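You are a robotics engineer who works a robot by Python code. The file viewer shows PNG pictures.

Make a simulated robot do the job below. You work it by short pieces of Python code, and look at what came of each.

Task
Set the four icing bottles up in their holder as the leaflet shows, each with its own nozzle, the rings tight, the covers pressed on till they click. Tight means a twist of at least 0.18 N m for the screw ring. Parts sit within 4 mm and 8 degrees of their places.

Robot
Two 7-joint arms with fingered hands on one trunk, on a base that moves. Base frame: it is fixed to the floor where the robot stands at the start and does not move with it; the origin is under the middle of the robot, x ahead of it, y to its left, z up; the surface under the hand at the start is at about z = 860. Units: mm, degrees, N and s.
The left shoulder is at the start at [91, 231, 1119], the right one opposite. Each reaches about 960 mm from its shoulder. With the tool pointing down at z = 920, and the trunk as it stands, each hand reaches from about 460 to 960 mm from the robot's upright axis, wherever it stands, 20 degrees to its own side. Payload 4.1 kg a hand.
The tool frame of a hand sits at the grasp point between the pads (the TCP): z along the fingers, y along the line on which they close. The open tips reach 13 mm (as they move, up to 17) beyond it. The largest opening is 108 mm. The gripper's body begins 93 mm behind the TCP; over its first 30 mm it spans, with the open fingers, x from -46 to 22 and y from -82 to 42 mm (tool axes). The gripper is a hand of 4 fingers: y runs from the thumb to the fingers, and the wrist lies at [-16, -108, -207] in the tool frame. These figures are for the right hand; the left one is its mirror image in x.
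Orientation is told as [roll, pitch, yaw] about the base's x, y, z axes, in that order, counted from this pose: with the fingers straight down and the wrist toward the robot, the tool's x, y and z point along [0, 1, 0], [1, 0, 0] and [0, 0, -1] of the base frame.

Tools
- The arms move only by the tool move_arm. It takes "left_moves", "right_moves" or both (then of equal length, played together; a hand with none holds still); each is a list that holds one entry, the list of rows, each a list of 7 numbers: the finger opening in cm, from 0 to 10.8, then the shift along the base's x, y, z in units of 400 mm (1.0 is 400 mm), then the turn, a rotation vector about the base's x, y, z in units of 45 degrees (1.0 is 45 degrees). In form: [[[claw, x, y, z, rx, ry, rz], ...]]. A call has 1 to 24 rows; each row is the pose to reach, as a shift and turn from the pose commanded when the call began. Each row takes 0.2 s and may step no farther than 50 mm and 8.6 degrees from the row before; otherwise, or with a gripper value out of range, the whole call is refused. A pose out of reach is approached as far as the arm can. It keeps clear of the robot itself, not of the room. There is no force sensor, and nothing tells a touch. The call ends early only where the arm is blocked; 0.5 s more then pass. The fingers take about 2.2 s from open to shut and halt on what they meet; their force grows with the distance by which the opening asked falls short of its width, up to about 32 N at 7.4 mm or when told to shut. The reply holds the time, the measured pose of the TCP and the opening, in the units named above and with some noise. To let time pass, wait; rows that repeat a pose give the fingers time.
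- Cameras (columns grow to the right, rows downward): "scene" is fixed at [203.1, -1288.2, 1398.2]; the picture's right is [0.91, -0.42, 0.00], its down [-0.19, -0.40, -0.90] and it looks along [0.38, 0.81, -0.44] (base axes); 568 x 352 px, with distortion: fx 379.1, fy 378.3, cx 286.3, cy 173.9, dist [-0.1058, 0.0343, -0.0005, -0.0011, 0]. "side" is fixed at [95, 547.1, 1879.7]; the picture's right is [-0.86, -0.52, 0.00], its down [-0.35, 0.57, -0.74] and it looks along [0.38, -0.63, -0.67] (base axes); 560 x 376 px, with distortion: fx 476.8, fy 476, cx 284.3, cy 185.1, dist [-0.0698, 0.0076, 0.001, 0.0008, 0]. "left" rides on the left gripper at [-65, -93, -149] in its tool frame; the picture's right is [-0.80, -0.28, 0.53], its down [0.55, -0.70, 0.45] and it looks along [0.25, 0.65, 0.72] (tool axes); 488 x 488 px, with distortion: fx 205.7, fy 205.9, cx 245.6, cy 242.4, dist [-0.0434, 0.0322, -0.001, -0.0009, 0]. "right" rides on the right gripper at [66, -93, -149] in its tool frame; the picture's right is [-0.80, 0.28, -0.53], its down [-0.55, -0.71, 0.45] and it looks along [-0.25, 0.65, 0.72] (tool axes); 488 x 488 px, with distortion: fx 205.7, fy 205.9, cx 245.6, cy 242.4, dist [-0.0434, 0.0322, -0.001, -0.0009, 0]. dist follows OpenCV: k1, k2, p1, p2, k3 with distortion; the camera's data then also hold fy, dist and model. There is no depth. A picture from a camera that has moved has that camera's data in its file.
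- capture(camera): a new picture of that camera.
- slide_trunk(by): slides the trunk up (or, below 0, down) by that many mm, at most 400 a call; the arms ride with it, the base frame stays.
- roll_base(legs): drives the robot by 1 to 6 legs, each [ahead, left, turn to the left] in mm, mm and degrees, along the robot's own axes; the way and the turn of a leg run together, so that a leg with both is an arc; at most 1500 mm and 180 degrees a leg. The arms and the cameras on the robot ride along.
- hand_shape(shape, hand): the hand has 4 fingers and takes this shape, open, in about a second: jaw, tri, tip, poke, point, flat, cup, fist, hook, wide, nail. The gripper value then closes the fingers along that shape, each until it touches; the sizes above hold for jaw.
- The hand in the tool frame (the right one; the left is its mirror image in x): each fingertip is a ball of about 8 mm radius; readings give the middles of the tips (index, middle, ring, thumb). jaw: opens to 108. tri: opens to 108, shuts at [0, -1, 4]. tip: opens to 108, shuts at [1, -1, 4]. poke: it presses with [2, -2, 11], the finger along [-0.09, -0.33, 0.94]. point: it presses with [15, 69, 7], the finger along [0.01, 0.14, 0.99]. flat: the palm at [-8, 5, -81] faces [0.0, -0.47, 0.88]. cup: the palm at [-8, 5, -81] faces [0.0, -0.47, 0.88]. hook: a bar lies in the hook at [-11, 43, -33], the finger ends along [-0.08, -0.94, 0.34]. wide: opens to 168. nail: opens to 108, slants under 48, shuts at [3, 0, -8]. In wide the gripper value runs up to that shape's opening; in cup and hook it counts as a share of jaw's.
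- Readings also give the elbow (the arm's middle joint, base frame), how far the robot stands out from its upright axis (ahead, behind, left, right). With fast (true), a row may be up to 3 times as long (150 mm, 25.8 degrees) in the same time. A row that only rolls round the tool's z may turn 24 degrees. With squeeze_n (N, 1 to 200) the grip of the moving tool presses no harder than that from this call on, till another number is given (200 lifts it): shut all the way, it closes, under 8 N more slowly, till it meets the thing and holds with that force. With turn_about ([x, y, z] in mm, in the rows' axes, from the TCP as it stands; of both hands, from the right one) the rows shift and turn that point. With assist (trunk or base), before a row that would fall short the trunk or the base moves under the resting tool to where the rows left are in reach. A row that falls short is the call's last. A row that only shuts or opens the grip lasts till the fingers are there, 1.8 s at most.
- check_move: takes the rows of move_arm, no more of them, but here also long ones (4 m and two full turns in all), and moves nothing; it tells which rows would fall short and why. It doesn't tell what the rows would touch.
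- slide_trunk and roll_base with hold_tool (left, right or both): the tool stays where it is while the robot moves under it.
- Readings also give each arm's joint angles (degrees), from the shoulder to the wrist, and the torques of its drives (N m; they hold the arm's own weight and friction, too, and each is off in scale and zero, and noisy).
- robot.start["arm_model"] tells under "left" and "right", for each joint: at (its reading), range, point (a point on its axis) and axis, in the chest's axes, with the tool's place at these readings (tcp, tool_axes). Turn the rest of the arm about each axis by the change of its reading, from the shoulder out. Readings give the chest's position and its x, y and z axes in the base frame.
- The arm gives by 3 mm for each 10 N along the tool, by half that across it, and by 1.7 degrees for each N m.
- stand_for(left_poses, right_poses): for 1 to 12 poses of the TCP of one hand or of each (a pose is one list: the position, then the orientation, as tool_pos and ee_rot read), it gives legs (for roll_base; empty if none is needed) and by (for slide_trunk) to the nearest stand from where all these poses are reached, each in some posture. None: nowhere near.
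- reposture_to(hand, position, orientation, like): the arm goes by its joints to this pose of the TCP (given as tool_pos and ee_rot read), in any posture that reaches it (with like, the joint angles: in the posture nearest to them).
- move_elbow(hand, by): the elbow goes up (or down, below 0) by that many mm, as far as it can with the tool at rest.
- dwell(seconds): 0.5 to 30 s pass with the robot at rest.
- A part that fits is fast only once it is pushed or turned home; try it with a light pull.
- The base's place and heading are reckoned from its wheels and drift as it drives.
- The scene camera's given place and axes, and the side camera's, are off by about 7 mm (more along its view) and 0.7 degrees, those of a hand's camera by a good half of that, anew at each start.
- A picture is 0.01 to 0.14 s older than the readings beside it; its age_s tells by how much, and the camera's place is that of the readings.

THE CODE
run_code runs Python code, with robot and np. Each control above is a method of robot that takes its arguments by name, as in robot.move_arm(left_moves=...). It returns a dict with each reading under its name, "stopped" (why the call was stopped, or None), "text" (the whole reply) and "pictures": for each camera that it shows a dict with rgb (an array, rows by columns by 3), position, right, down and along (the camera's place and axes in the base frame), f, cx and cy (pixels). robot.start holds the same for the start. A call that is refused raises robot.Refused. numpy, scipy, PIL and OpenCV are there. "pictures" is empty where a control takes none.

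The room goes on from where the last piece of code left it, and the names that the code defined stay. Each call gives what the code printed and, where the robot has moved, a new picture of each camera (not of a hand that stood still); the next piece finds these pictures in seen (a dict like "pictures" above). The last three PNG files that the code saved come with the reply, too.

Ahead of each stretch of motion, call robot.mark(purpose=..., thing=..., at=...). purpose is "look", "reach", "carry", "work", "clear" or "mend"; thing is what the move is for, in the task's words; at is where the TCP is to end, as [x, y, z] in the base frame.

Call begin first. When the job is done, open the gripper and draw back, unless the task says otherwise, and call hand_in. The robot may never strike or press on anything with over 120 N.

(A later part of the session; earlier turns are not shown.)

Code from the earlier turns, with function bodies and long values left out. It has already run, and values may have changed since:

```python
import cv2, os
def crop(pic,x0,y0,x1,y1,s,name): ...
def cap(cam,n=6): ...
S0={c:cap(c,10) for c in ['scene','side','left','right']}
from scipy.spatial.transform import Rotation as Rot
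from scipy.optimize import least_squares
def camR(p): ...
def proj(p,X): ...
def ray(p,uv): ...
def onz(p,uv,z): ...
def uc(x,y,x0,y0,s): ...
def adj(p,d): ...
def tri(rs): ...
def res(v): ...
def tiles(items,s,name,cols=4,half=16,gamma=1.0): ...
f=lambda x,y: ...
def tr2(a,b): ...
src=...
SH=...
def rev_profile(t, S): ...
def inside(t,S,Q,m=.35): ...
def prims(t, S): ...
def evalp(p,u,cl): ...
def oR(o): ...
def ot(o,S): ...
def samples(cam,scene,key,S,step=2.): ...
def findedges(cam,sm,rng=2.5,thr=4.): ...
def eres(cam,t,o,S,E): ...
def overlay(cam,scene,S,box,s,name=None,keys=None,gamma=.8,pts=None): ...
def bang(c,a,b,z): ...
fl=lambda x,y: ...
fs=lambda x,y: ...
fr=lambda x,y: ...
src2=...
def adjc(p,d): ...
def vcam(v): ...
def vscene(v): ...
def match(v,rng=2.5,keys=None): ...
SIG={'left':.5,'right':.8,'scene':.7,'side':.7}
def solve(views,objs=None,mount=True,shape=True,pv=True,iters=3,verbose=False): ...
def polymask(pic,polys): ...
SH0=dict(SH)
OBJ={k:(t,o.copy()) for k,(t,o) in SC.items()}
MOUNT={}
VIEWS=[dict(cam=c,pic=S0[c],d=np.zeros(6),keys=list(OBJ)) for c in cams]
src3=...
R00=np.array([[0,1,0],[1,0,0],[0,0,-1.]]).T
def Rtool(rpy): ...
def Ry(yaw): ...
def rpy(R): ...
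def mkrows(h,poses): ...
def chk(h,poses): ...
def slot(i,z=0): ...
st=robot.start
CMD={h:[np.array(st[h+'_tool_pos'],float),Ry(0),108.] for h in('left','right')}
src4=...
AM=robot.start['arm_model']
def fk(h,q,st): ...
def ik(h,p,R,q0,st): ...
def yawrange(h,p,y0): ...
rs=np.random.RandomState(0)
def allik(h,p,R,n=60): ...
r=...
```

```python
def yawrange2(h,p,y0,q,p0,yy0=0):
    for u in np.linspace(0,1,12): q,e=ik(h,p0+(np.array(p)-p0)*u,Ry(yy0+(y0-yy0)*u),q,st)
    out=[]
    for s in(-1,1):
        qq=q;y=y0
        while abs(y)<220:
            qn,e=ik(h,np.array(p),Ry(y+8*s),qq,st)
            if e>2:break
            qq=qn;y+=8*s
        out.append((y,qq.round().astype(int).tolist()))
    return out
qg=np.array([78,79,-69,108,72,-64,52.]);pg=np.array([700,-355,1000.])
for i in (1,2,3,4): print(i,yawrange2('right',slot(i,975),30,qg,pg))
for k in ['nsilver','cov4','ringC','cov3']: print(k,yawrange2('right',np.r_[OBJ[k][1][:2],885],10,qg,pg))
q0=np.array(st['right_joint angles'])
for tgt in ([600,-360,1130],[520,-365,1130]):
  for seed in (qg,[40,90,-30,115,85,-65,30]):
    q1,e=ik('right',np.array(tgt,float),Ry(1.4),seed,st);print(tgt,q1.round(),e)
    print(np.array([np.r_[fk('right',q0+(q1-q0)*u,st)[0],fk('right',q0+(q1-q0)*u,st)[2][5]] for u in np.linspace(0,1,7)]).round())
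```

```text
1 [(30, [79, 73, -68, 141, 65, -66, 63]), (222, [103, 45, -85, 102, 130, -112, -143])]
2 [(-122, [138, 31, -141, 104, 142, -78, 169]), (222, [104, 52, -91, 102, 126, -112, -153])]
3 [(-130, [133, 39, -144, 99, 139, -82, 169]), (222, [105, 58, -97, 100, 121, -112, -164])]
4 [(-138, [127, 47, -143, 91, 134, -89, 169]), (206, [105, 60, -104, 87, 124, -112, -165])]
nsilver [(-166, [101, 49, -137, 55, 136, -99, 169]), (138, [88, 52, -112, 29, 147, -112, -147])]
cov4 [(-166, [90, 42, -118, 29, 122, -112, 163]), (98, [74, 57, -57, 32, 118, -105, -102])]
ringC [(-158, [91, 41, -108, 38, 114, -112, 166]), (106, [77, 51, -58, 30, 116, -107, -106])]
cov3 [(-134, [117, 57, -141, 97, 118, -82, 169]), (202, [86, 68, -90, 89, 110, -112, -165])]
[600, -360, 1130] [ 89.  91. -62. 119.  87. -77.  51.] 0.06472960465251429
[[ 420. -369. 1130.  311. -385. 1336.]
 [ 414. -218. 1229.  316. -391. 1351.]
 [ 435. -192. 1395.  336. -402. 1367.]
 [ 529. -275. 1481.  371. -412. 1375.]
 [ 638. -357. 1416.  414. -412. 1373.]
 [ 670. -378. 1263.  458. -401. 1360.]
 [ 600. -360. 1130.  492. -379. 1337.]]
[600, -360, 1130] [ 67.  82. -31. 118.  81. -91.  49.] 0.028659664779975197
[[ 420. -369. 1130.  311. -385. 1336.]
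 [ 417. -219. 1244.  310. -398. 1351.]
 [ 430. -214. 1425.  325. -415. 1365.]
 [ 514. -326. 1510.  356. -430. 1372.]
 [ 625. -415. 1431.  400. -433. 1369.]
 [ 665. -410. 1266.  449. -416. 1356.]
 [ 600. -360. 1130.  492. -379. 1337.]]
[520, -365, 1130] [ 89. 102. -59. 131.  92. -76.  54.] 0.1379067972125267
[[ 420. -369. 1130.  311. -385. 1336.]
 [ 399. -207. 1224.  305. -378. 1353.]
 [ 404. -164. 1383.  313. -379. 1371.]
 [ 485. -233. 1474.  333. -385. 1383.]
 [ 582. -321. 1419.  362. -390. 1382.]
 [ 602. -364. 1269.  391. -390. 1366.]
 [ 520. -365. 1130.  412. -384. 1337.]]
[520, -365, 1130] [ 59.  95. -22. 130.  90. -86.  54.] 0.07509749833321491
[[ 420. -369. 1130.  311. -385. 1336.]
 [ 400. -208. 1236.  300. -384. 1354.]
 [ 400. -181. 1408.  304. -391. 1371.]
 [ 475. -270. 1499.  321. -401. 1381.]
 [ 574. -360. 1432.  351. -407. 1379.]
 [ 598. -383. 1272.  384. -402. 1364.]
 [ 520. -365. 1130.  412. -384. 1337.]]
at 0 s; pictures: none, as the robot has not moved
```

```python
src5=r'''
from scipy.spatial.transform import Slerp
LOG=[];ST=dict(robot.start)
def upd(r):
    global ST
    ST={**ST,**r};LOG.append({k:v for k,v in r.items() if k!='pictures'})
    if r.get('stopped'): print('STOPPED:',r['stopped'])
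    return r
def show(h):
    print(h,'t',ST['time'],'pos',ST[h+'_tool_pos'],'rot',ST[h+'_ee_rot'],'open',ST[h+'_opening'],'cmd',CMD[h][0],rpy(CMD[h][1]),CMD[h][2]);print('  tips',ST[h+'_fingertips'],'q',ST[h+'_joint angles'],'tq',ST[h+'_joint torques'])
def plan(h,wps,v=42.,w=8.,vend=None,blend=25.,n=None):
    # wps: list of (pos,R or yaw,opening); corners rounded, eased at both ends
    P=[CMD[h][0]];Rs=[CMD[h][1]];G=[CMD[h][2]]
    for p,R,g in wps:
        P.append(np.array(p,float));Rs.append(Rs[-1] if R is None else Ry(R) if np.isscalar(R) else R);G.append(G[-1] if g is None else g)
    P=np.array(P);ro=Rot.from_matrix(np.array(Rs))
    c=np.maximum(np.linalg.norm(np.diff(P,axis=0),axis=1)/v,np.degrees((ro[1:]*ro[:-1].inv()).magnitude())/w)+1e-6
    s=np.r_[0,np.cumsum(c)];T=s[-1];sl=Slerp(s,ro)
    N=n or int(np.ceil(T+(1.5 if T>2 else .5)))
    sp=np.ones(N)
    if N>=4: sp[0]=.55;sp[-1]=.35;sp[-2]=.75
    u=np.minimum(np.cumsum(sp)/sp.sum()*T,T);out=[]
    for x in u:
        b=min(blend/v,x,T-x);xs=np.clip(x+b*np.linspace(-1,1,9),0,T)
        out.append((np.array([np.interp(xs,s,P[:,j]).mean() for j in range(3)]),sl(xs).mean().as_matrix(),float(np.interp(x,s,G))))
    return out
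def run(moves,check=True,**kw):
    N=max(len(m) for m in moves.values())
    moves={h:m+[m[-1]]*(N-len(m)) for h,m in moves.items()}
    for a in range(0,N,24):
        args={h+'_moves':[mkrows(h,m[a:a+24])] for h,m in moves.items()}
        if check:
            c=robot.check_move(**args)
            if 'fall short' in c['text']: raise Exception(c['text'])
        r=upd(robot.move_arm(**args,**kw))
        for h,m in moves.items(): p,R,g=m[a:a+24][-1];CMD[h]=[np.array(p,float),R,g]
        if r.get('stopped') or 'short' in r['text']: print(r['text']);raise Exception('stopped')
    return r
def go(h,wps,kw={},**k): 
    r=run({h:plan(h,wps,**k)},**kw);show(h);return r
def grip(h,g,**kw):
    r=run({h:[(CMD[h][0],CMD[h][1],g)]},check=False,**kw);show(h);return r
def mark(p,t,at): robot.mark(purpose=p,thing=t,at=[round(float(x),1) for x in at])
def camtool(h,pic):
    R=Rtool(ST[h+'_ee_rot']);return R.T@(pic['position']-ST[h+'_tool_pos'])
'''
exec(src5)
p=OBJ['pink'][1]
mark('reach','pink icing bottle',[p[0],p[1],1020])
r=upd(robot.hand_shape(shape='tri',hand='left'));print(r['text'])
r=go('left',[([p[0],p[1],1020],p[3],72)])
print(r['text'])
```

```text
time: 0.9
left_tool_pos: [675.3, 9.4, 1198.6]
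left_ee_rot: [0.2, 0.1, 0.1]
left_opening: 105.4
left_shape: tri
left_fingertips: [[-10.1, 61.3, 3.6], [9.5, 60.7, 4.4], [26.2, -7.6, -55.8], [7.5, -60.8, 1.8]]
left_joint angles: [102.9, 37.8, -55.5, 92.6, 72.2, -102.0, 72.1]
left_joint torques: [24.78, 6.95, 8.46, -2.0, -1.26, 0.22, 0.01]
left_elbow: [446.9, 307.2, 1247.7]
right_tool_pos: [421.7, -371.5, 1126.3]
right_ee_rot: [0.1, 0.1, -0.1]
right_opening: 107.5
right_shape: jaw
right_fingertips: [[8.8, 61.2, 4.5], [-9.8, 62.1, 3.7], [-27.6, 62.1, 0.1], [-6.4, -61.4, 1.5]]
right_joint angles: [10.2, 103.1, 28.8, 117.6, -80.6, 86.3, -144.0]
right_joint torques: [8.27, 15.27, 7.91, -3.99, 0.47, -0.5, -0.02]
right_elbow: [103.8, -607.3, 1199.6]
trunk travel left (down, up): [-600.0, 340.0]
robot x, y, heading: [2.5, 3.5, 0.0]
stands out: [756.0, 289.0, 378.0, 687.0]
chest position: [4.9, -1.7, 1092.9]
chest axes: [[1.0, 0.0, -0.0034], [0.0, 1.0, 0.0017], [0.0034, -0.0017, 1.0]]
left t 3.6 pos [492.0, 35.6, 1021.4] rot [-0.2, -0.2, 21.9] open 72.6 cmd [ 491.11   33.98 1020.  ] [ 0.    0.   21.89] 72.0
  tips [[-8.7, 44.4, 4.9], [10.0, 43.9, 4.4], [27.3, -7.0, -59.3], [4.3, -43.8, 2.9]] q [109.3, 46.8, -80.1, 138.3, 82.6, -100.1, 134.6] tq [19.63, 5.78, 7.41, -3.25, -1.2, -0.64, 0.02]
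time: 3.6
left_tool_pos: [492.0, 35.6, 1021.4]
left_ee_rot: [-0.2, -0.2, 21.9]
left_opening: 72.6
left_shape: tri
left_fingertips: [[-8.7, 44.4, 4.9], [10.0, 43.9, 4.4], [27.3, -7.0, -59.3], [4.3, -43.8, 2.9]]
left_joint angles: [109.3, 46.8, -80.1, 138.3, 82.6, -100.1, 134.6]
left_joint torques: [19.63, 5.78, 7.41, -3.25, -1.2, -0.64, 0.02]
left_elbow: [414.1, 351.0, 1281.0]
right_tool_pos: [421.8, -371.8, 1126.1]
right_ee_rot: [0.1, 0.1, -0.1]
right_opening: 107.5
right_shape: jaw
right_fingertips: [[8.8, 61.2, 4.5], [-9.8, 62.1, 3.7], [-27.6, 62.1, 0.1], [-6.4, -61.4, 1.5]]
right_joint angles: [10.2, 103.3, 28.7, 117.4, -80.5, 86.2, -144.1]
right_joint torques: [8.27, 14.73, 7.96, -4.04, 0.49, -0.5, 0.02]
right_elbow: [103.8, -607.3, 1199.6]
left joints allow a turn about the tool's z of: [290.0, -100.0]
trunk travel left (down, up): [-600.0, 340.0]
robot x, y, heading: [2.5, 3.5, 0.0]
stands out: [562.0, 289.0, 421.0, 686.0]
chest position: [3.6, -2.3, 1092.7]
chest axes: [[1.0, 0.0, -0.0029], [0.0, 1.0, 0.0015], [0.0029, -0.0015, 1.0]]
at 4 s; pictures: scene, left, side
```

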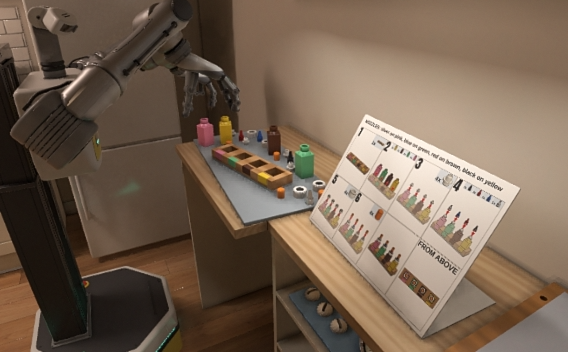

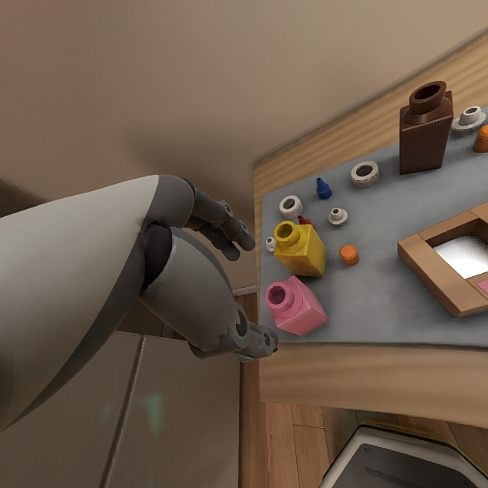

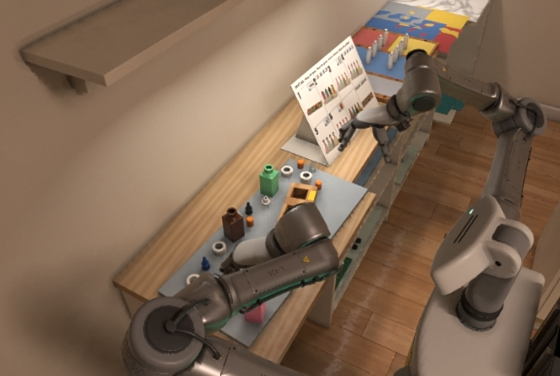

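```python
src6=r'''
def toolpose(h): return np.array(ST[h+'_tool_pos'],float),Rtool(ST[h+'_ee_rot'])
def handmask(h,pic):
    p,R=toolpose(h);c=adjc(pic,MOUNT[h]);m=np.zeros((488,488),np.uint8);sx=1 if h=='left' else -1
    poly=np.array([(0,210),(160,170),(195,180),(200,235),(232,285),(240,330),(225,355),(190,360),(140,305),(60,380),(0,435)],float)
    if h=='right':poly[:,0]=487-poly[:,0]
    cv2.fillPoly(m,[poly.astype(np.int32)],1)
    T=np.array(ST[h+'_fingertips'])
    for t,b in [(T[0],np.array([-10*sx,40,-62])),(T[1],np.array([9*sx,42,-62])),(T[3],np.array([3*sx,-47,-60]))]:
        for u in np.linspace(0,1,25):
            X=p+R@(t+(b-t)*u);uv=proj(c,X);r=(9.5+3*u)*205/((X-c['position'])@c['along'])*1.05
            cv2.circle(m,(int(uv[0]),int(uv[1])),int(r+1.5),1,-1)
    return m>0
def addview(h,keys=None,n=3,skip=(),store=True):
    pic=cap(h,n);pic.pop('r')
    if h in('left','right'): pic['mask']=handmask(h,pic)
    v=dict(cam=h,pic=pic,d=np.zeros(6),keys=list(keys or CUR),skip=set(skip),st={k:x for k,x in ST.items() if k!='pictures'})
    if store:VIEWS.append(v)
    return v
def tipsw(h,st=None):
    st=st or ST
    return np.array(st[h+'_tool_pos'])+np.array(st[h+'_fingertips'])@Rtool(st[h+'_ee_rot']).T
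def sphere_outline(c,X,r,n=30):
    d=X-c['position'];d/=np.linalg.norm(d);a=np.cross(d,[0,0,1.]);a/=np.linalg.norm(a);b=np.cross(d,a);u=np.arange(n)*2*np.pi/n
    return X+r*(np.outer(np.cos(u),a)+np.outer(np.sin(u),b))
def ov(v,box,s,name='a.png',keys=None,tips=True):
    c=vcam(v);pts=None
    if tips and v['cam'] in('left','right') and 'st' in v: pts=np.vstack([sphere_outline(c,X,8) for X in tipsw(v['cam'],v['st'])[[0,1,3]]])
    return overlay(c,vscene(v),SH,box,s,name,keys=keys,pts=pts)
def rep(keys=None):
    print({k:v.round(2).tolist() for k,v in MOUNT.items()});print({k:round(float(v),1) for k,v in SH.items()})
    for k in keys or []: print(k,OBJ[k][1])
'''
exec(src6)
CUR=list(OBJ)
v=addview('left');print(camtool('left',v['pic']), rpy(camR(v['pic']).T@camR(S0['left'])@Rtool(robot.start['left_ee_rot'])))
ov(v,(200,60,488,380),4)
```

```text
[ -65.15  -92.61 -149.1 ] [ 0.01 -0.2  21.97]
at 4 s; pictures: a.png
```

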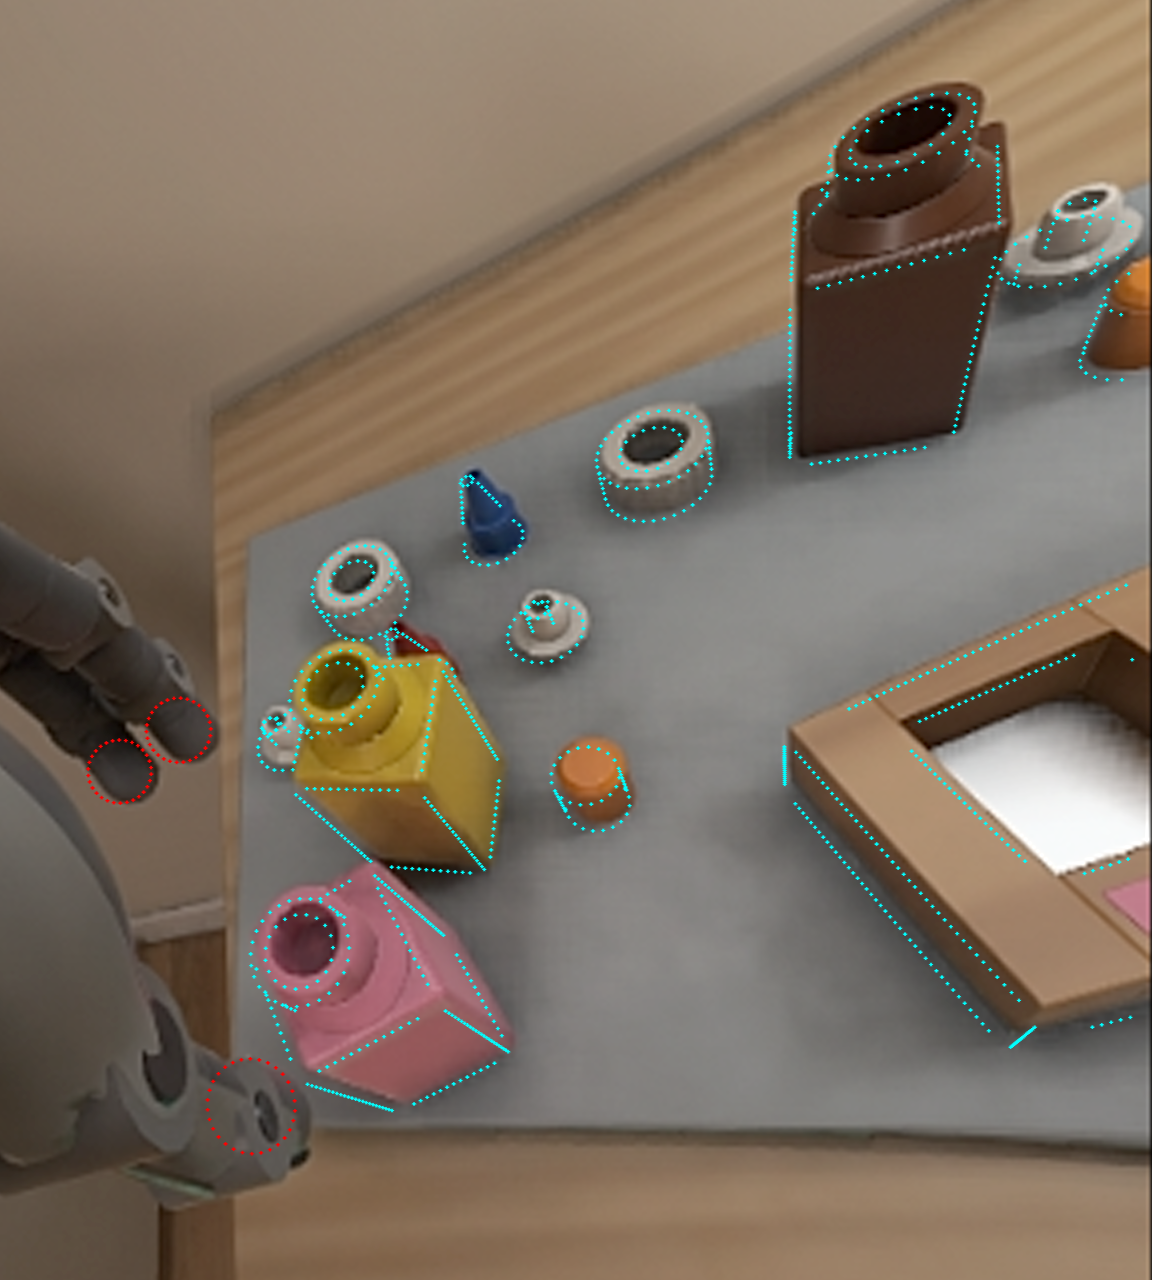

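```python
SH.update(isr=7.,ift=14.,ifz=12.,bh=78.,ncr=7.5,ntr=3.2,nsh=14.)
for rng in (4,3): 
    match(v,rng); v['loose']=10; solve([v],objs=[],mount=False,shape=False)
v['loose']=1
for rng in (2.,1.5,1.2):
    for w in VIEWS: match(w,rng)
    sd=solve(VIEWS,verbose=True)
rep(['pink','yellow','hold']);print([w['d'] for w in VIEWS]);print([round(sd['m','left',j],2) for j in range(6)])
ov(v,(200,60,488,380),4)
c=vcam(v);tiles([(c,np.r_[OBJ[k][1][:2],888]) for k in ['nblue','ringB','ins2','cov1']],12,'b.png',cols=2,half=20,gamma=.7)
```

```text
med res [0.22 0.29 0.24 0.24 0.22]
med res [0.22 0.29 0.23 0.23 0.2 ]
med res [0.21 0.28 0.23 0.22 0.19]
{'left': [-2.37, 3.73, 10.98, 0.11, 0.32, -0.18], 'right': [3.33, -2.26, -5.18, -0.2, -0.13, -0.21], 'scene': [1.24, -2.44, 3.34, 0.05, -0.03, -0.04], 'side': [1.64, -2.35, -0.91, 0.01, 0.33, 0.02]}
{'z0': 874.8, 'bw': 21.3, 'bh': 75.7, 'bsr': 20.0, 'bsh': 86.0, 'bnr': 13.7, 'bir': 9.5, 'bH': 98.2, 'hL': 159.9, 'hW': 40.0, 'hH': 36.8, 'hp': 78.1, 'hh': 22.8, 'hy': 6.6, 'ipr': 7.4, 'ifz': 13.0, 'ift': 12.2, 'ifr': 13.5, 'isr': 6.6, 'iH': 25.9, 'ihr': 3.9, 'nfr': 12.2, 'nft': 2.0, 'nsr': 10.0, 'nsh': 12.6, 'ncr': 9.7, 'ntr': 2.5, 'nH': 39.7, 'rr': 18.4, 'rH': 19.7, 'rir': 10.8, 'cr': 10.2, 'cH': 23.5}
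pink [493.58  36.05   0.    22.36   0.     0.  ]
yellow [567.81  22.88   0.   -14.95   0.     0.  ]
hold [ 560.54 -249.4     0.    -73.28    0.      0.  ]
[array([ 0.12, -0.17,  0.27, -0.05, -0.07,  0.01]), array([ 0.04, -0.03, -0.06, -0.01, -0.01, -0.01]), array([0., 0., 0., 0., 0., 0.]), array([0., 0., 0., 0., 0., 0.]), array([-0.15,  0.22, -0.13,  0.06,  0.08, -0.02])]
[np.float64(1.27), np.float64(1.28), np.float64(1.4), np.float64(0.09), np.float64(0.08), np.float64(0.1)]
at 4 s; pictures: a.png, b.png
```

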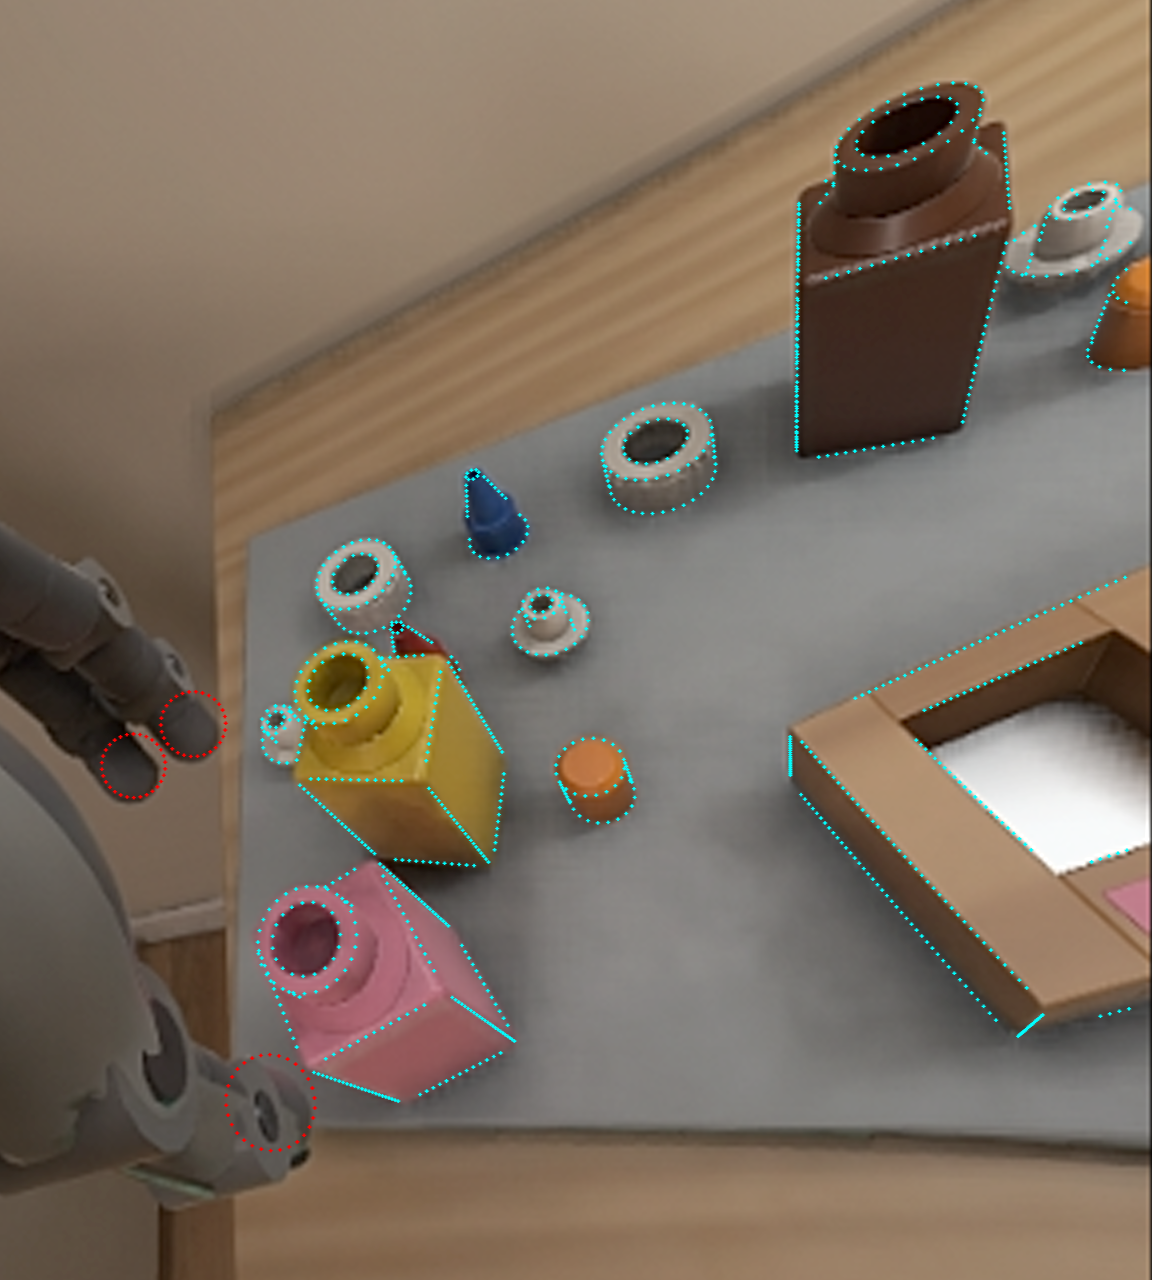

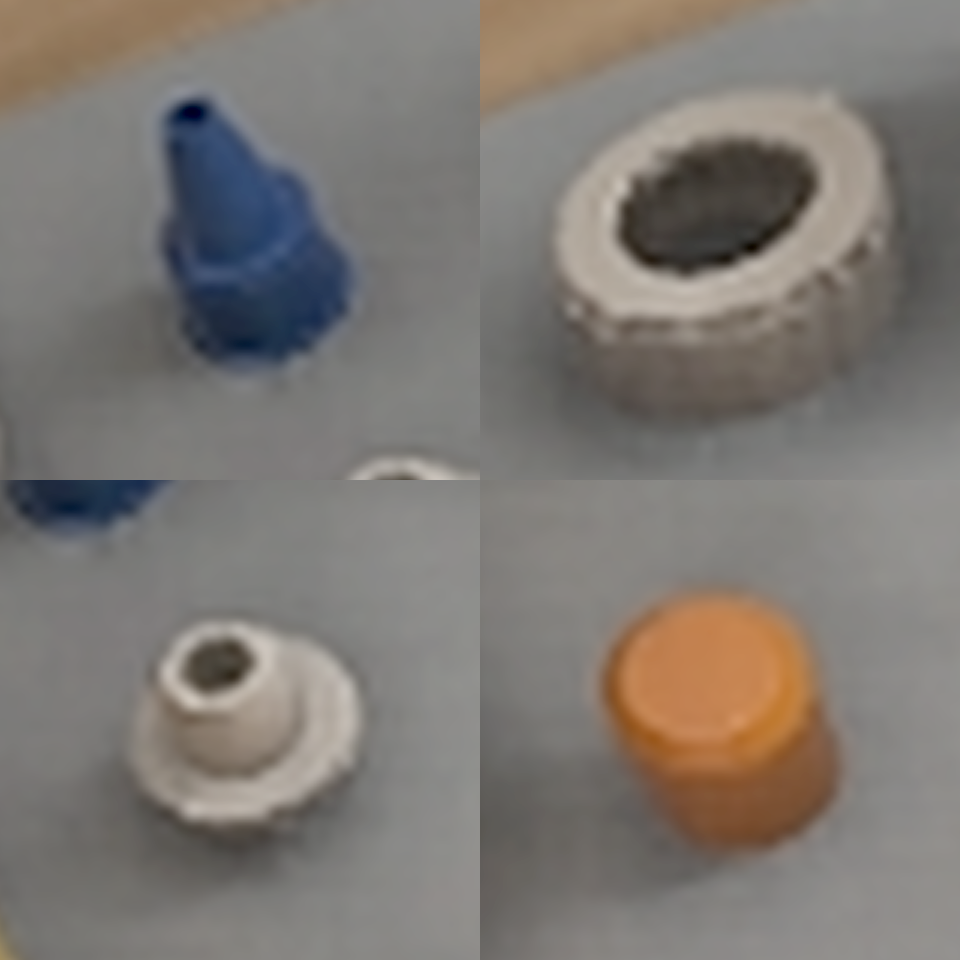

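```python
src=src.replace("(S['isr'],S['ift'],S['isr'],S['iH'])]","(S['isr'],S['ift'],S['itr'],S['iH'])]")
src=src.replace("('c',S['isr'],S['iH'],.5)]","('c',S['itr'],S['iH'],.5),('c',S['isr'],S['ift'],.3)]")
src=src.replace("('c',S['ntr'],S['nH'],.3)]","('c',S['ntr'],S['nH'],.5),('c',S['nsr'],S['nsh'],.6)]")
src=src.replace("if t=='cov': return [(S['cr'],0,S['cr'],S['cH'])]","if t=='cov': return [(S['cr'],0,S['cr'],S['ch']),(S['cr'],S['ch'],S['ctr'],S['cH'])]")
src=src.replace("P+=[('c',S['cr'],S['cH'],1),('c',S['cr'],0,1)]","P+=[('c',S['cr'],S['ch'],1),('c',S['cr'],0,1),('c',S['ctr'],S['cH'],.5)]")
src=src.replace("if s[3]-s[1]>8:","if (t,j) in (('ins',0),('ins',2),('noz',1),('noz',2),('ring',0),('cov',0),('bot',1)):")
src2=src2.replace("'isr','iH','ihr']","'isr','itr','iH','ihr']").replace("['cr','cH']","['cr','cH','ch','ctr']")
src2=src2.replace("(4.5 if j<3 else .45)*s)","(4.5 if j<2 else 13 if j==2 else .45)*s)")
src2=src2.replace("            st.append(np.median","""            if mount and 'tips' in v:
                X,U,s=v['tips'];r=(proj(c,X)-U).ravel();J=np.array([((proj(cs[j],X)-U).ravel()-r)/1e-3 for j in range(6)]);I=[idx['m',v['cam'],j] for j in range(6)]
                H[np.ix_(I,I)]+=J@J.T/s**2;g[I]+=J@r/s**2
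            st.append(np.median""")
keep=dict(SH);exec(src);exec(src2);SH=keep
new=dict(isr=7.5,itr=6.,ift=13.,ifz=11.,ipr=8.3,ncr=7.,ntr=3.,nsh=15.,nsr=10.,ch=22.5,cH=24.5,ctr=8.,bh=76.,bsh=85.,bH=98.,z0=873.)
SH0.update(new);new.pop('z0');SH.update(new)
v['tips']=(tipsw('left',v['st'])[:2],np.array([[187,731],[126,770]])/4+[200,60],.8)
for rng in (1.5,1.2):
    for w in VIEWS: match(w,rng)
    sd=solve(VIEWS,verbose=True)
rep(['pink','yellow','hold'])
c=vcam(v);top=onz(c,np.array([1113,632])/4+[200,60],SH['z0']+SH['hH']);print(top)
for dz in (25,28,31,34,37): print(dz,(proj(c,top-[0,0,dz])-[200,60])*4)
ov(v,(380,180,488,330),8,keys=['hold'])
```

```text
med res [0.23 0.29 0.24 0.23 0.2 ]
med res [0.2  0.29 0.24 0.22 0.18]
{'left': [-1.27, 2.85, 14.47, 0.05, 0.27, -0.27], 'right': [1.73, -3.03, -2.4, -0.14, -0.22, -0.29], 'scene': [0.99, -0.69, 7.3, 0.03, -0.12, -0.1], 'side': [-1.26, -1.42, 2.07, 0.01, 0.27, -0.1]}
{'z0': 872.7, 'bw': 21.2, 'bh': 75.3, 'bsr': 20.0, 'bsh': 85.0, 'bnr': 13.7, 'bir': 9.5, 'bH': 97.9, 'hL': 159.7, 'hW': 40.0, 'hH': 36.7, 'hp': 78.1, 'hh': 22.8, 'hy': 6.6, 'ipr': 7.7, 'ifz': 11.0, 'ift': 12.1, 'ifr': 13.5, 'isr': 8.2, 'iH': 25.9, 'ihr': 3.8, 'nfr': 12.2, 'nft': 2.0, 'nsr': 10.4, 'nsh': 16.0, 'ncr': 8.5, 'ntr': 2.5, 'nH': 39.5, 'rr': 18.4, 'rH': 19.6, 'rir': 10.7, 'cr': 10.2, 'cH': 25.2, 'itr': 6.4, 'ch': 23.2, 'ctr': 7.9}
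pink [496.32  36.1    0.    22.19   0.     0.  ]
yellow [570.4   22.77   0.   -15.15   0.     0.  ]
hold [ 562.54 -249.16    0.    -73.4     0.      0.  ]
[ 562.89 -150.01  909.4 ]
25 [1084.11  683.1 ]
28 [1081.01  688.64]
31 [1077.98  694.08]
34 [1075.03  699.4 ]
37 [1072.13  704.62]
at 4 s; pictures: a.png
```

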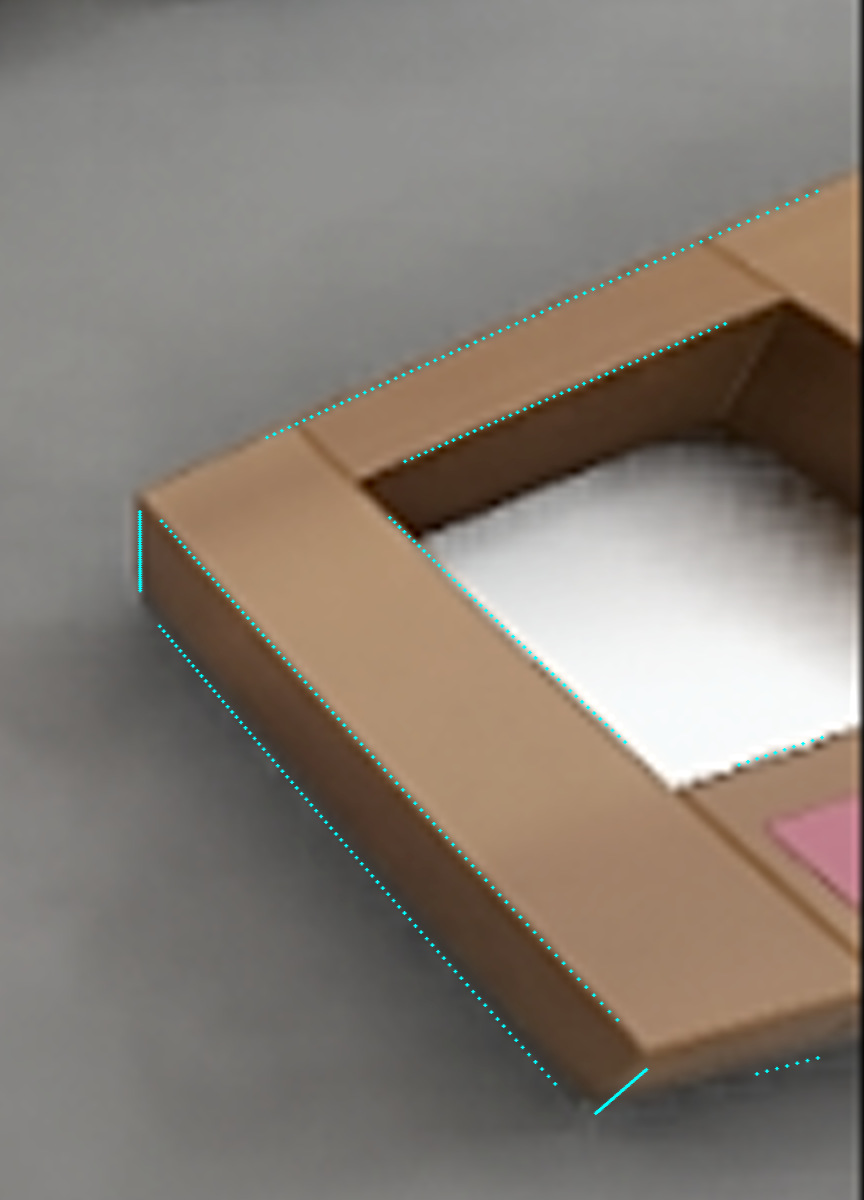

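```python
src2=src2.replace("q['right'],q['down'],q['along']=R\n    return q","q['right'],q['down'],q['along']=R\n    q['f']=p['f']*(1+d[6]/100);q['fy']=p['fy']*(1+d[6]/100)\n    return q")
src2=src2.replace("for j in range(6): add(('m',c,j),MOUNT[c][j],0,(4.5 if j<2 else 13 if j==2 else .45)*s)","for j in range(7): add(('m',c,j),MOUNT[c][j],0,(4.5 if j<2 else 13 if j==2 else .45 if j<6 else FS)*s)")
src2=src2.replace("v['d']+1e-3*np.eye(6)[j]) for j in range(6)]","v['d']+1e-3*np.eye(7)[j]) for j in range(7)]")
src2=src2.replace("""                for j in range(6):
                    kk=""","""                for j in range(7):
                    kk=""")
src2=src2.replace("-r)/1e-3 for j in range(6)]);I=[idx['m',v['cam'],j] for j in range(6)]","-r)/1e-3 for j in range(7)]);I=[idx['m',v['cam'],j] for j in range(7)]")
src6=src6.replace("d=np.zeros(6)","d=np.zeros(7)");FS=1.
exec(src2);exec(src6)
for c_ in MOUNT: MOUNT[c_]=np.r_[MOUNT[c_],0]
for w in VIEWS: w['d']=np.r_[w['d'],0]
sd=solve(VIEWS,verbose=True);rep(['pink','hold'])
p=OBJ['pink'][1];tg=[p[0]-1,p[1]-1,935]
mark('reach','pink icing bottle',tg)
go('left',[([tg[0],tg[1],985],p[3],66),(tg,p[3],62)],v=30)
v=addview('left');print(camtool('left',v['pic']))
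ov(v,(200,60,488,400),4)
```

```text
med res [0.2  0.28 0.24 0.22 0.18]
{'left': [-1.09, 2.86, 15.22, 0.04, 0.33, -0.26, -0.37], 'right': [1.9, -3.09, -1.72, -0.15, -0.21, -0.29, -0.2], 'scene': [1.61, 0.43, 3.43, -0.02, -0.09, -0.05, 0.38], 'side': [-1.3, -0.35, 3.68, -0.03, 0.28, -0.11, -0.09]}
{'z0': 872.8, 'bw': 21.2, 'bh': 75.3, 'bsr': 20.0, 'bsh': 85.0, 'bnr': 13.7, 'bir': 9.5, 'bH': 97.8, 'hL': 159.8, 'hW': 40.0, 'hH': 36.5, 'hp': 78.1, 'hh': 22.8, 'hy': 6.6, 'ipr': 7.7, 'ifz': 11.0, 'ift': 12.2, 'ifr': 13.5, 'isr': 8.2, 'iH': 26.0, 'ihr': 3.8, 'nfr': 12.2, 'nft': 2.0, 'nsr': 10.4, 'nsh': 16.1, 'ncr': 8.5, 'ntr': 2.5, 'nH': 39.6, 'rr': 18.4, 'rH': 19.8, 'rir': 10.7, 'cr': 10.2, 'cH': 25.2, 'itr': 6.4, 'ch': 23.2, 'ctr': 7.9}
pink [496.42  36.13   0.    22.21   0.     0.  ]
hold [ 562.75 -249.15    0.    -73.42    0.      0.  ]
left t 5.0 pos [493.7, 36.3, 936.7] rot [-0.1, -0.2, 21.9] open 62.5 cmd [495.42  35.13 935.  ] [ 0.    0.   22.21] 62.0
  tips [[-9.3, 39.3, 5.4], [9.7, 39.0, 4.9], [27.0, -7.8, -60.1], [3.9, -38.1, 2.9]] q [101.0, 42.6, -87.9, 140.4, 69.8, -99.8, 140.4] tq [19.92, 6.05, 7.44, -1.04, -1.26, -0.71, 0.07]
[ -65.13  -92.81 -149.01]
at 5 s; pictures: scene, left, side, a.png
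```

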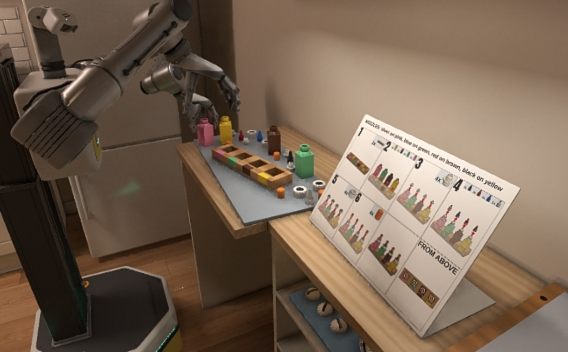

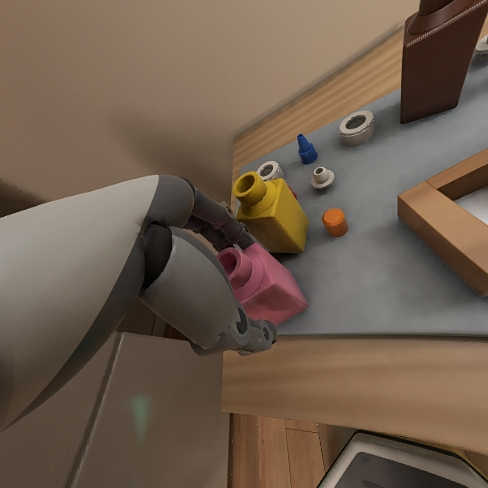

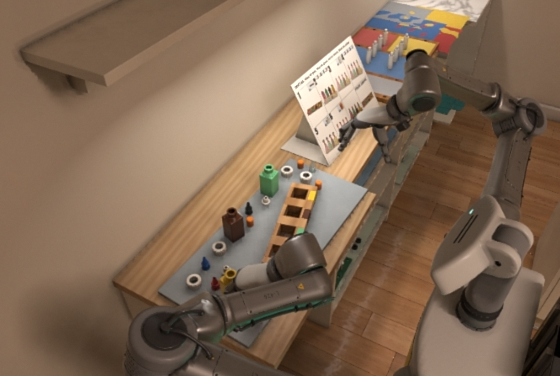

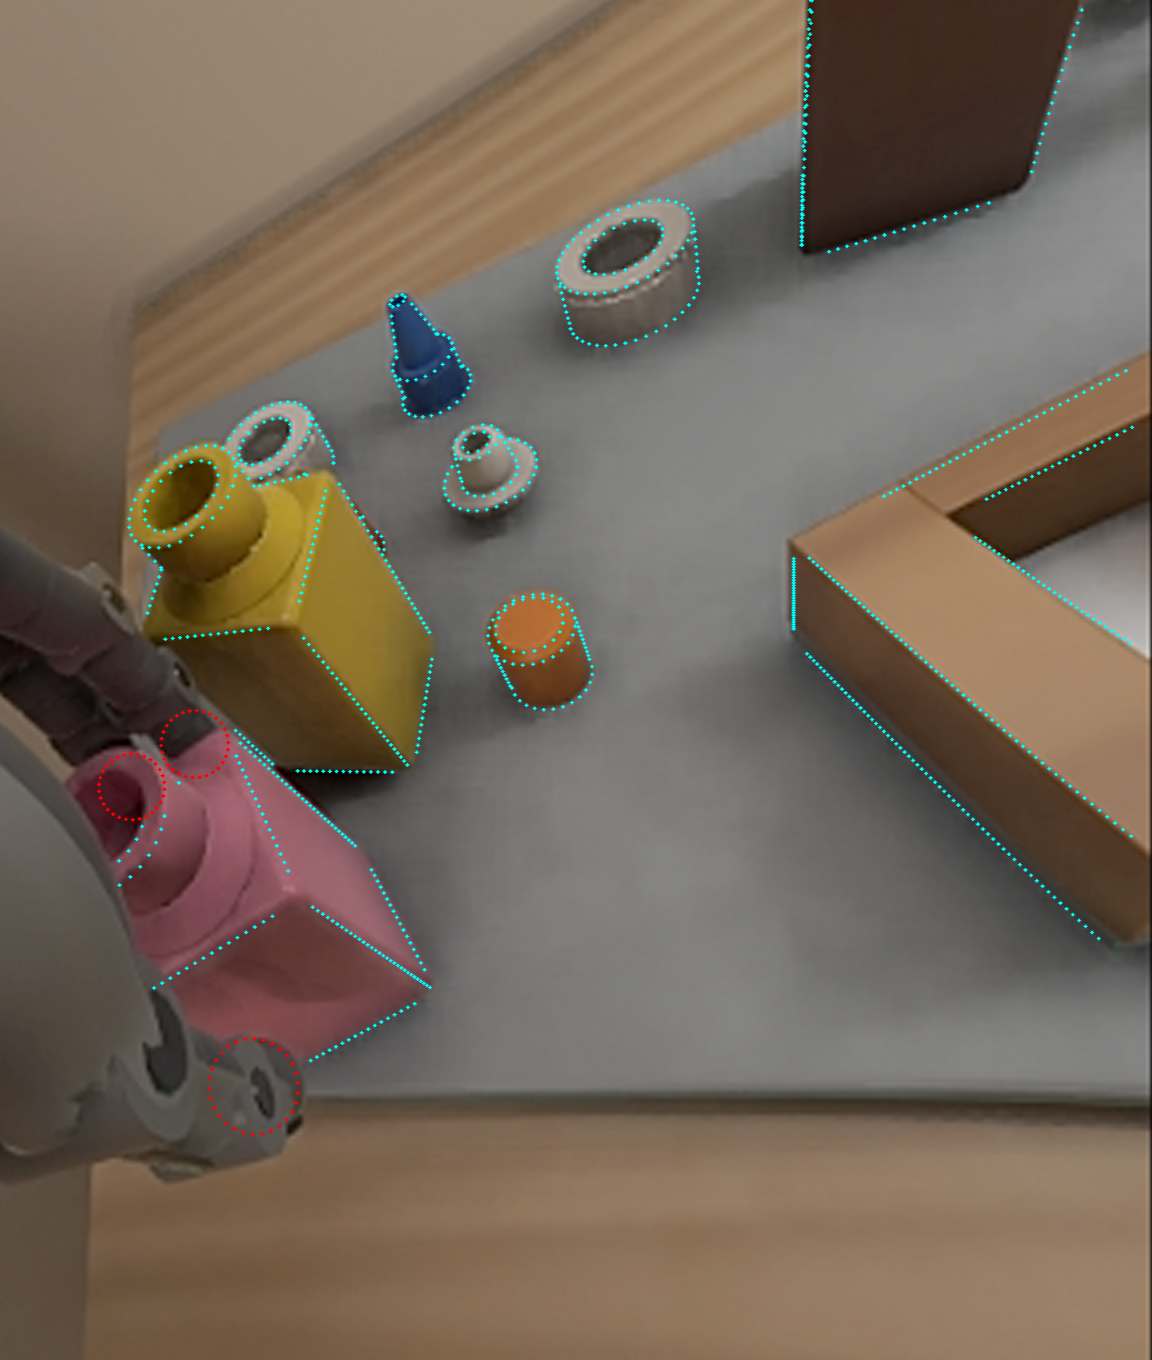

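```python
def refit(views=None,rngs=(1.5,),**k):
    for rng in rngs:
        for w in (views or VIEWS): match(w,rng)
        sd=solve(VIEWS,verbose=True,iters=2,**k)
    return sd
sd=refit([v],(2.5,1.5));rep(['pink','hold']);print([w['d'] for w in VIEWS if w['cam']=='left'])
grip('left',0,kw:=None) if False else None
r=grip('left',0,squeeze_n=12)
v2=addview('left',store=False);ov(v2,(200,200,340,370),7)
```

```text
med res [0.21 0.28 0.24 0.22 0.19 0.23]
med res [0.21 0.28 0.24 0.22 0.19 0.2 ]
{'left': [-0.65, 3.31, 15.38, -0.0, 0.46, -0.28, -0.44], 'right': [1.28, -3.59, -1.25, -0.11, -0.23, -0.31, -0.31], 'scene': [1.16, -0.01, 2.29, 0.0, -0.11, -0.08, 0.46], 'side': [-1.61, -0.55, 4.39, -0.01, 0.28, -0.12, -0.19]}
{'z0': 872.3, 'bw': 21.3, 'bh': 75.3, 'bsr': 20.0, 'bsh': 85.0, 'bnr': 13.7, 'bir': 9.5, 'bH': 98.0, 'hL': 159.8, 'hW': 40.1, 'hH': 36.7, 'hp': 78.1, 'hh': 22.8, 'hy': 6.5, 'ipr': 7.6, 'ifz': 11.0, 'ift': 12.2, 'ifr': 13.5, 'isr': 8.2, 'iH': 25.9, 'ihr': 3.9, 'nfr': 12.1, 'nft': 2.0, 'nsr': 10.4, 'nsh': 16.6, 'ncr': 8.6, 'ntr': 2.6, 'nH': 39.7, 'rr': 18.3, 'rH': 19.9, 'rir': 10.8, 'cr': 10.2, 'cH': 25.4, 'itr': 6.4, 'ch': 23.1, 'ctr': 7.9}
pink [496.7   36.55   0.    22.12   0.     0.  ]
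hold [ 563.   -248.59    0.    -73.49    0.      0.  ]
[array([ 0.03, -0.1 ,  0.31, -0.04, -0.06, -0.01,  0.  ]), array([-0.28, -0.13,  0.18,  0.04,  0.03,  0.  ,  0.  ]), array([ 0.19,  0.32, -0.46,  0.01,  0.06, -0.  ,  0.  ])]
left t 6.7 pos [493.7, 36.6, 936.8] rot [-0.1, -0.2, 21.9] open 39.6 cmd [495.42  35.13 935.  ] [ 0.    0.   22.21] 0
  tips [[-8.4, 26.5, 3.3], [9.9, 26.8, 4.4], [27.5, -7.8, -64.2], [2.6, -28.1, 2.8]] q [101.0, 42.6, -87.9, 140.5, 69.8, -99.8, 140.4] tq [20.32, 5.34, 7.7, -1.63, -1.35, -0.8, 0.1]
at 7 s; pictures: scene, left, side, a.png
```

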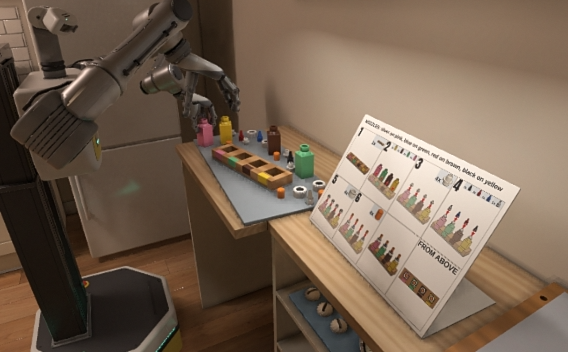

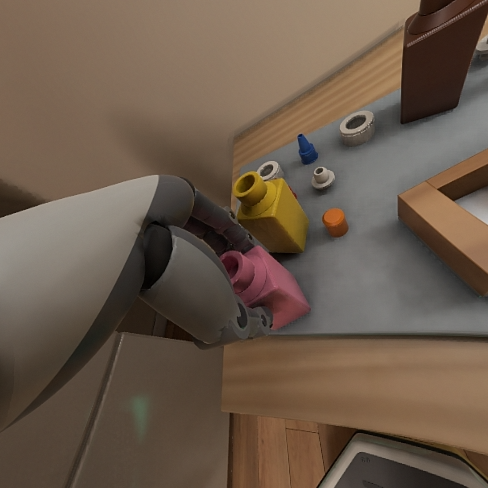

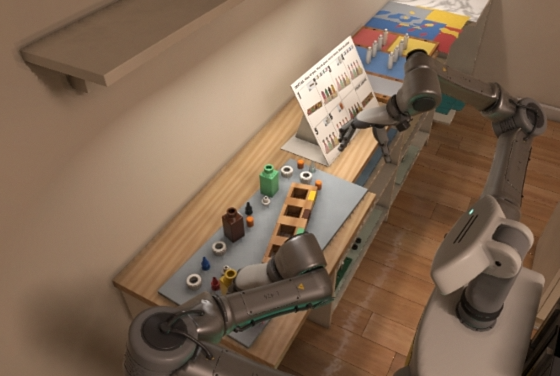

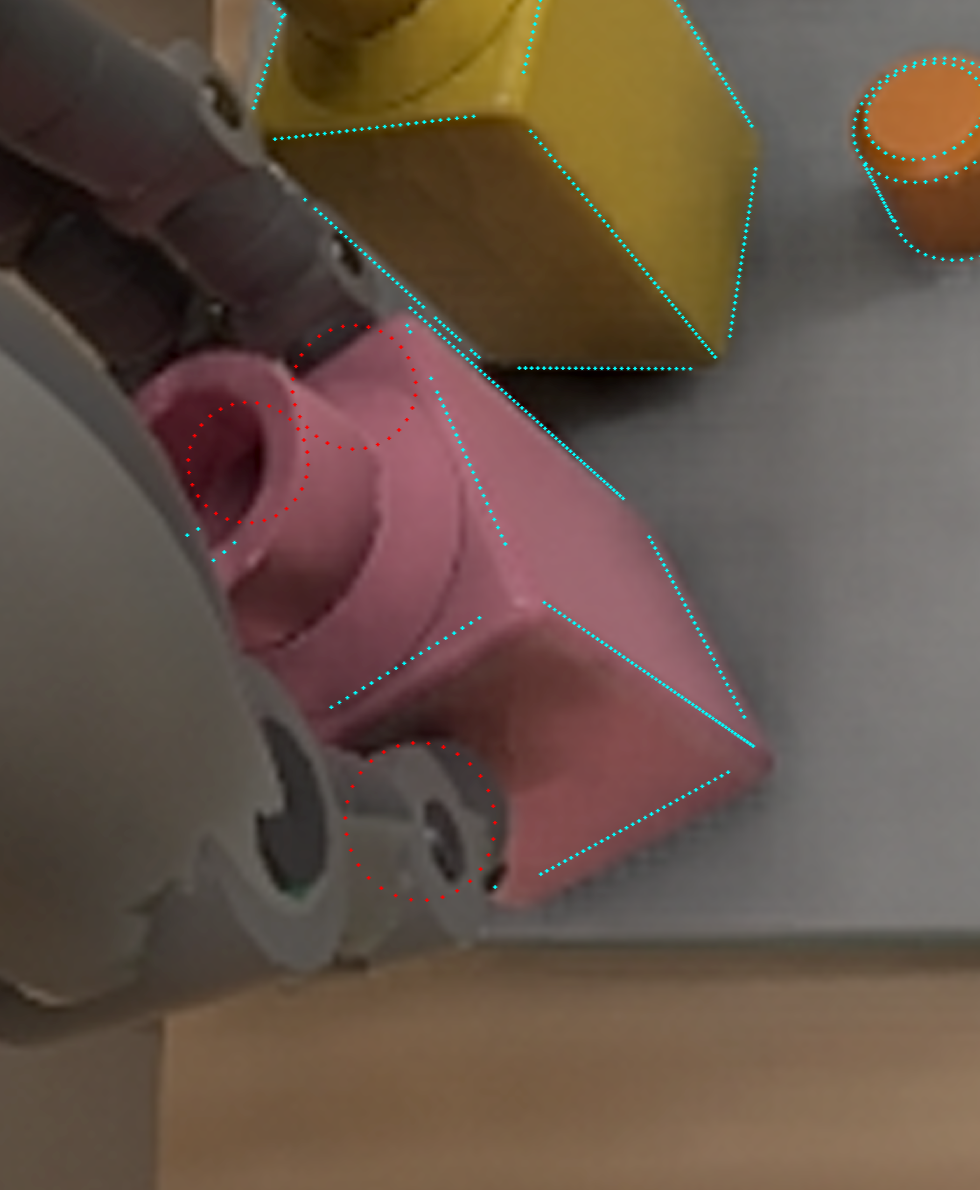

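```python
src7=r'''
HELD={};NI=[0]
def setheld(h,key,pose=None):
    p,R=toolpose(h);t,o=OBJ[key];o=o if pose is None else pose
    HELD[h]=dict(t=t,name=key,p=R.T@(ot(o,SH)-p),R=R.T@oR(o))
def heldpose(h,p=None,R=None):
    if p is None:p,R=toolpose(h)
    H=HELD[h];T=p+R@H['p'];e=Rot.from_matrix(R@H['R']).as_euler('zxy',degrees=True)
    return np.array([T[0],T[1],T[2]-SH['z0'],*e])
def fitobj(views,k,free,sg,rngs=(3,2,1.3),o0=None,extra=None):
    t,o=OBJ[k];o0=o.copy() if o0 is None else o0;sg=np.array(sg,float)
    for rng in rngs:
        for v in views: match(v,rng,keys=[k])
        vs=[(vcam(v),v['E'][k],SIG[v['cam']]) for v in views if k in v['E']]
        def f(x):
            oo=o.copy();oo[free]=x;out=[(x-o0[free])/sg]
            for c,E,s in vs:
                r=eres(c,t,oo,SH,E)/s;out.append(np.sqrt(np.concatenate([e['w'] for e in E]))*np.sign(r)*np.sqrt(np.log1p(r*r)))
            if extra: out.append(extra(oo))
            return np.concatenate(out)
        so=least_squares(f,o[free],diff_step=None,x_scale=1.);o[free]=so.x
    sdv=np.sqrt(np.diag(np.linalg.inv(so.jac.T@so.jac)))
    print('fit',k,o,'sd',sdv,'n',[len(np.concatenate([e['w'] for e in E])) for c,E,s in vs],'med',[round(float(np.median(abs(eres(c,t,o,SH,E)))),2) for c,E,s in vs])
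    return o
def heldview(h,cam=None,rngs=(2.5,1.5)):
    NI[0]+=1;k='held%d'%NI[0];OBJ[k]=(HELD[h]['t'],heldpose(h))
    v=addview(cam or h,keys=CUR+[k],skip=[k])
    for rng in rngs:
        match(v,rng);solve([v],objs=[],mount=False,shape=False)
    v['hk']=k
    return v,k
def fitheld(h,v,k,free=[0,1,2,3,4,5],sg=[2,2,.7,2,2,2],**kw):
    v['skip'].discard(k);o=fitobj([v],k,free,sg,**kw);v['skip'].add(k);v['E'].pop(k,None);return o
'''
exec(src7)
o=OBJ['pink'][1].copy();p_,R_=toolpose('left');o[:2]-=3.5*R_[:2,1];setheld('left','pink',o);print(HELD)
CUR.remove('pink')
yaw=OBJ['hold'][1][3]+90;tg=slot(1,984)+[1,0,0]
mark('carry','pink icing bottle',slot(1,941))
c0=CMD['left'][0]
go('left',[([c0[0]-3,c0[1]-3,1000],None,None),([tg[0]-4,tg[1]+20,1000],yaw,None),(tg,yaw,None)],v=36)
v,k=heldview('left');print(OBJ[k][1],v['d'],camtool('left',v['pic']))
ov(v,(200,120,488,400),4.5)
```

```text
{'left': {'t': 'bot', 'name': 'pink', 'p': array([-1.06, -0.96, 64.46]), 'R': array([[ 0.,  1., -0.],
       [ 1., -0.,  0.],
       [ 0., -0., -1.]])}}
left t 9.0 pos [536.7, -131.8, 988.3] rot [0.3, 0.1, 16.8] open 38.9 cmd [ 536.89 -134.38  984.  ] [ 0.    0.   16.51] 0.0
  tips [[-10.2, 25.8, 4.5], [9.2, 26.8, 3.9], [26.8, -4.6, -70.7], [2.6, -28.1, 2.8]] q [110.2, 22.1, -83.3, 112.1, 76.8, -96.7, 128.5] tq [21.88, 9.81, 8.95, -2.95, -1.61, -0.6, 0.1]
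[ 535.88 -132.8    51.5    17.03    0.3     0.4 ] [-0.67  0.22 -1.16  0.2   0.01 -0.02  0.  ] [ -65.41  -93.47 -148.78]
at 9 s; pictures: scene, left, side, a.png
```

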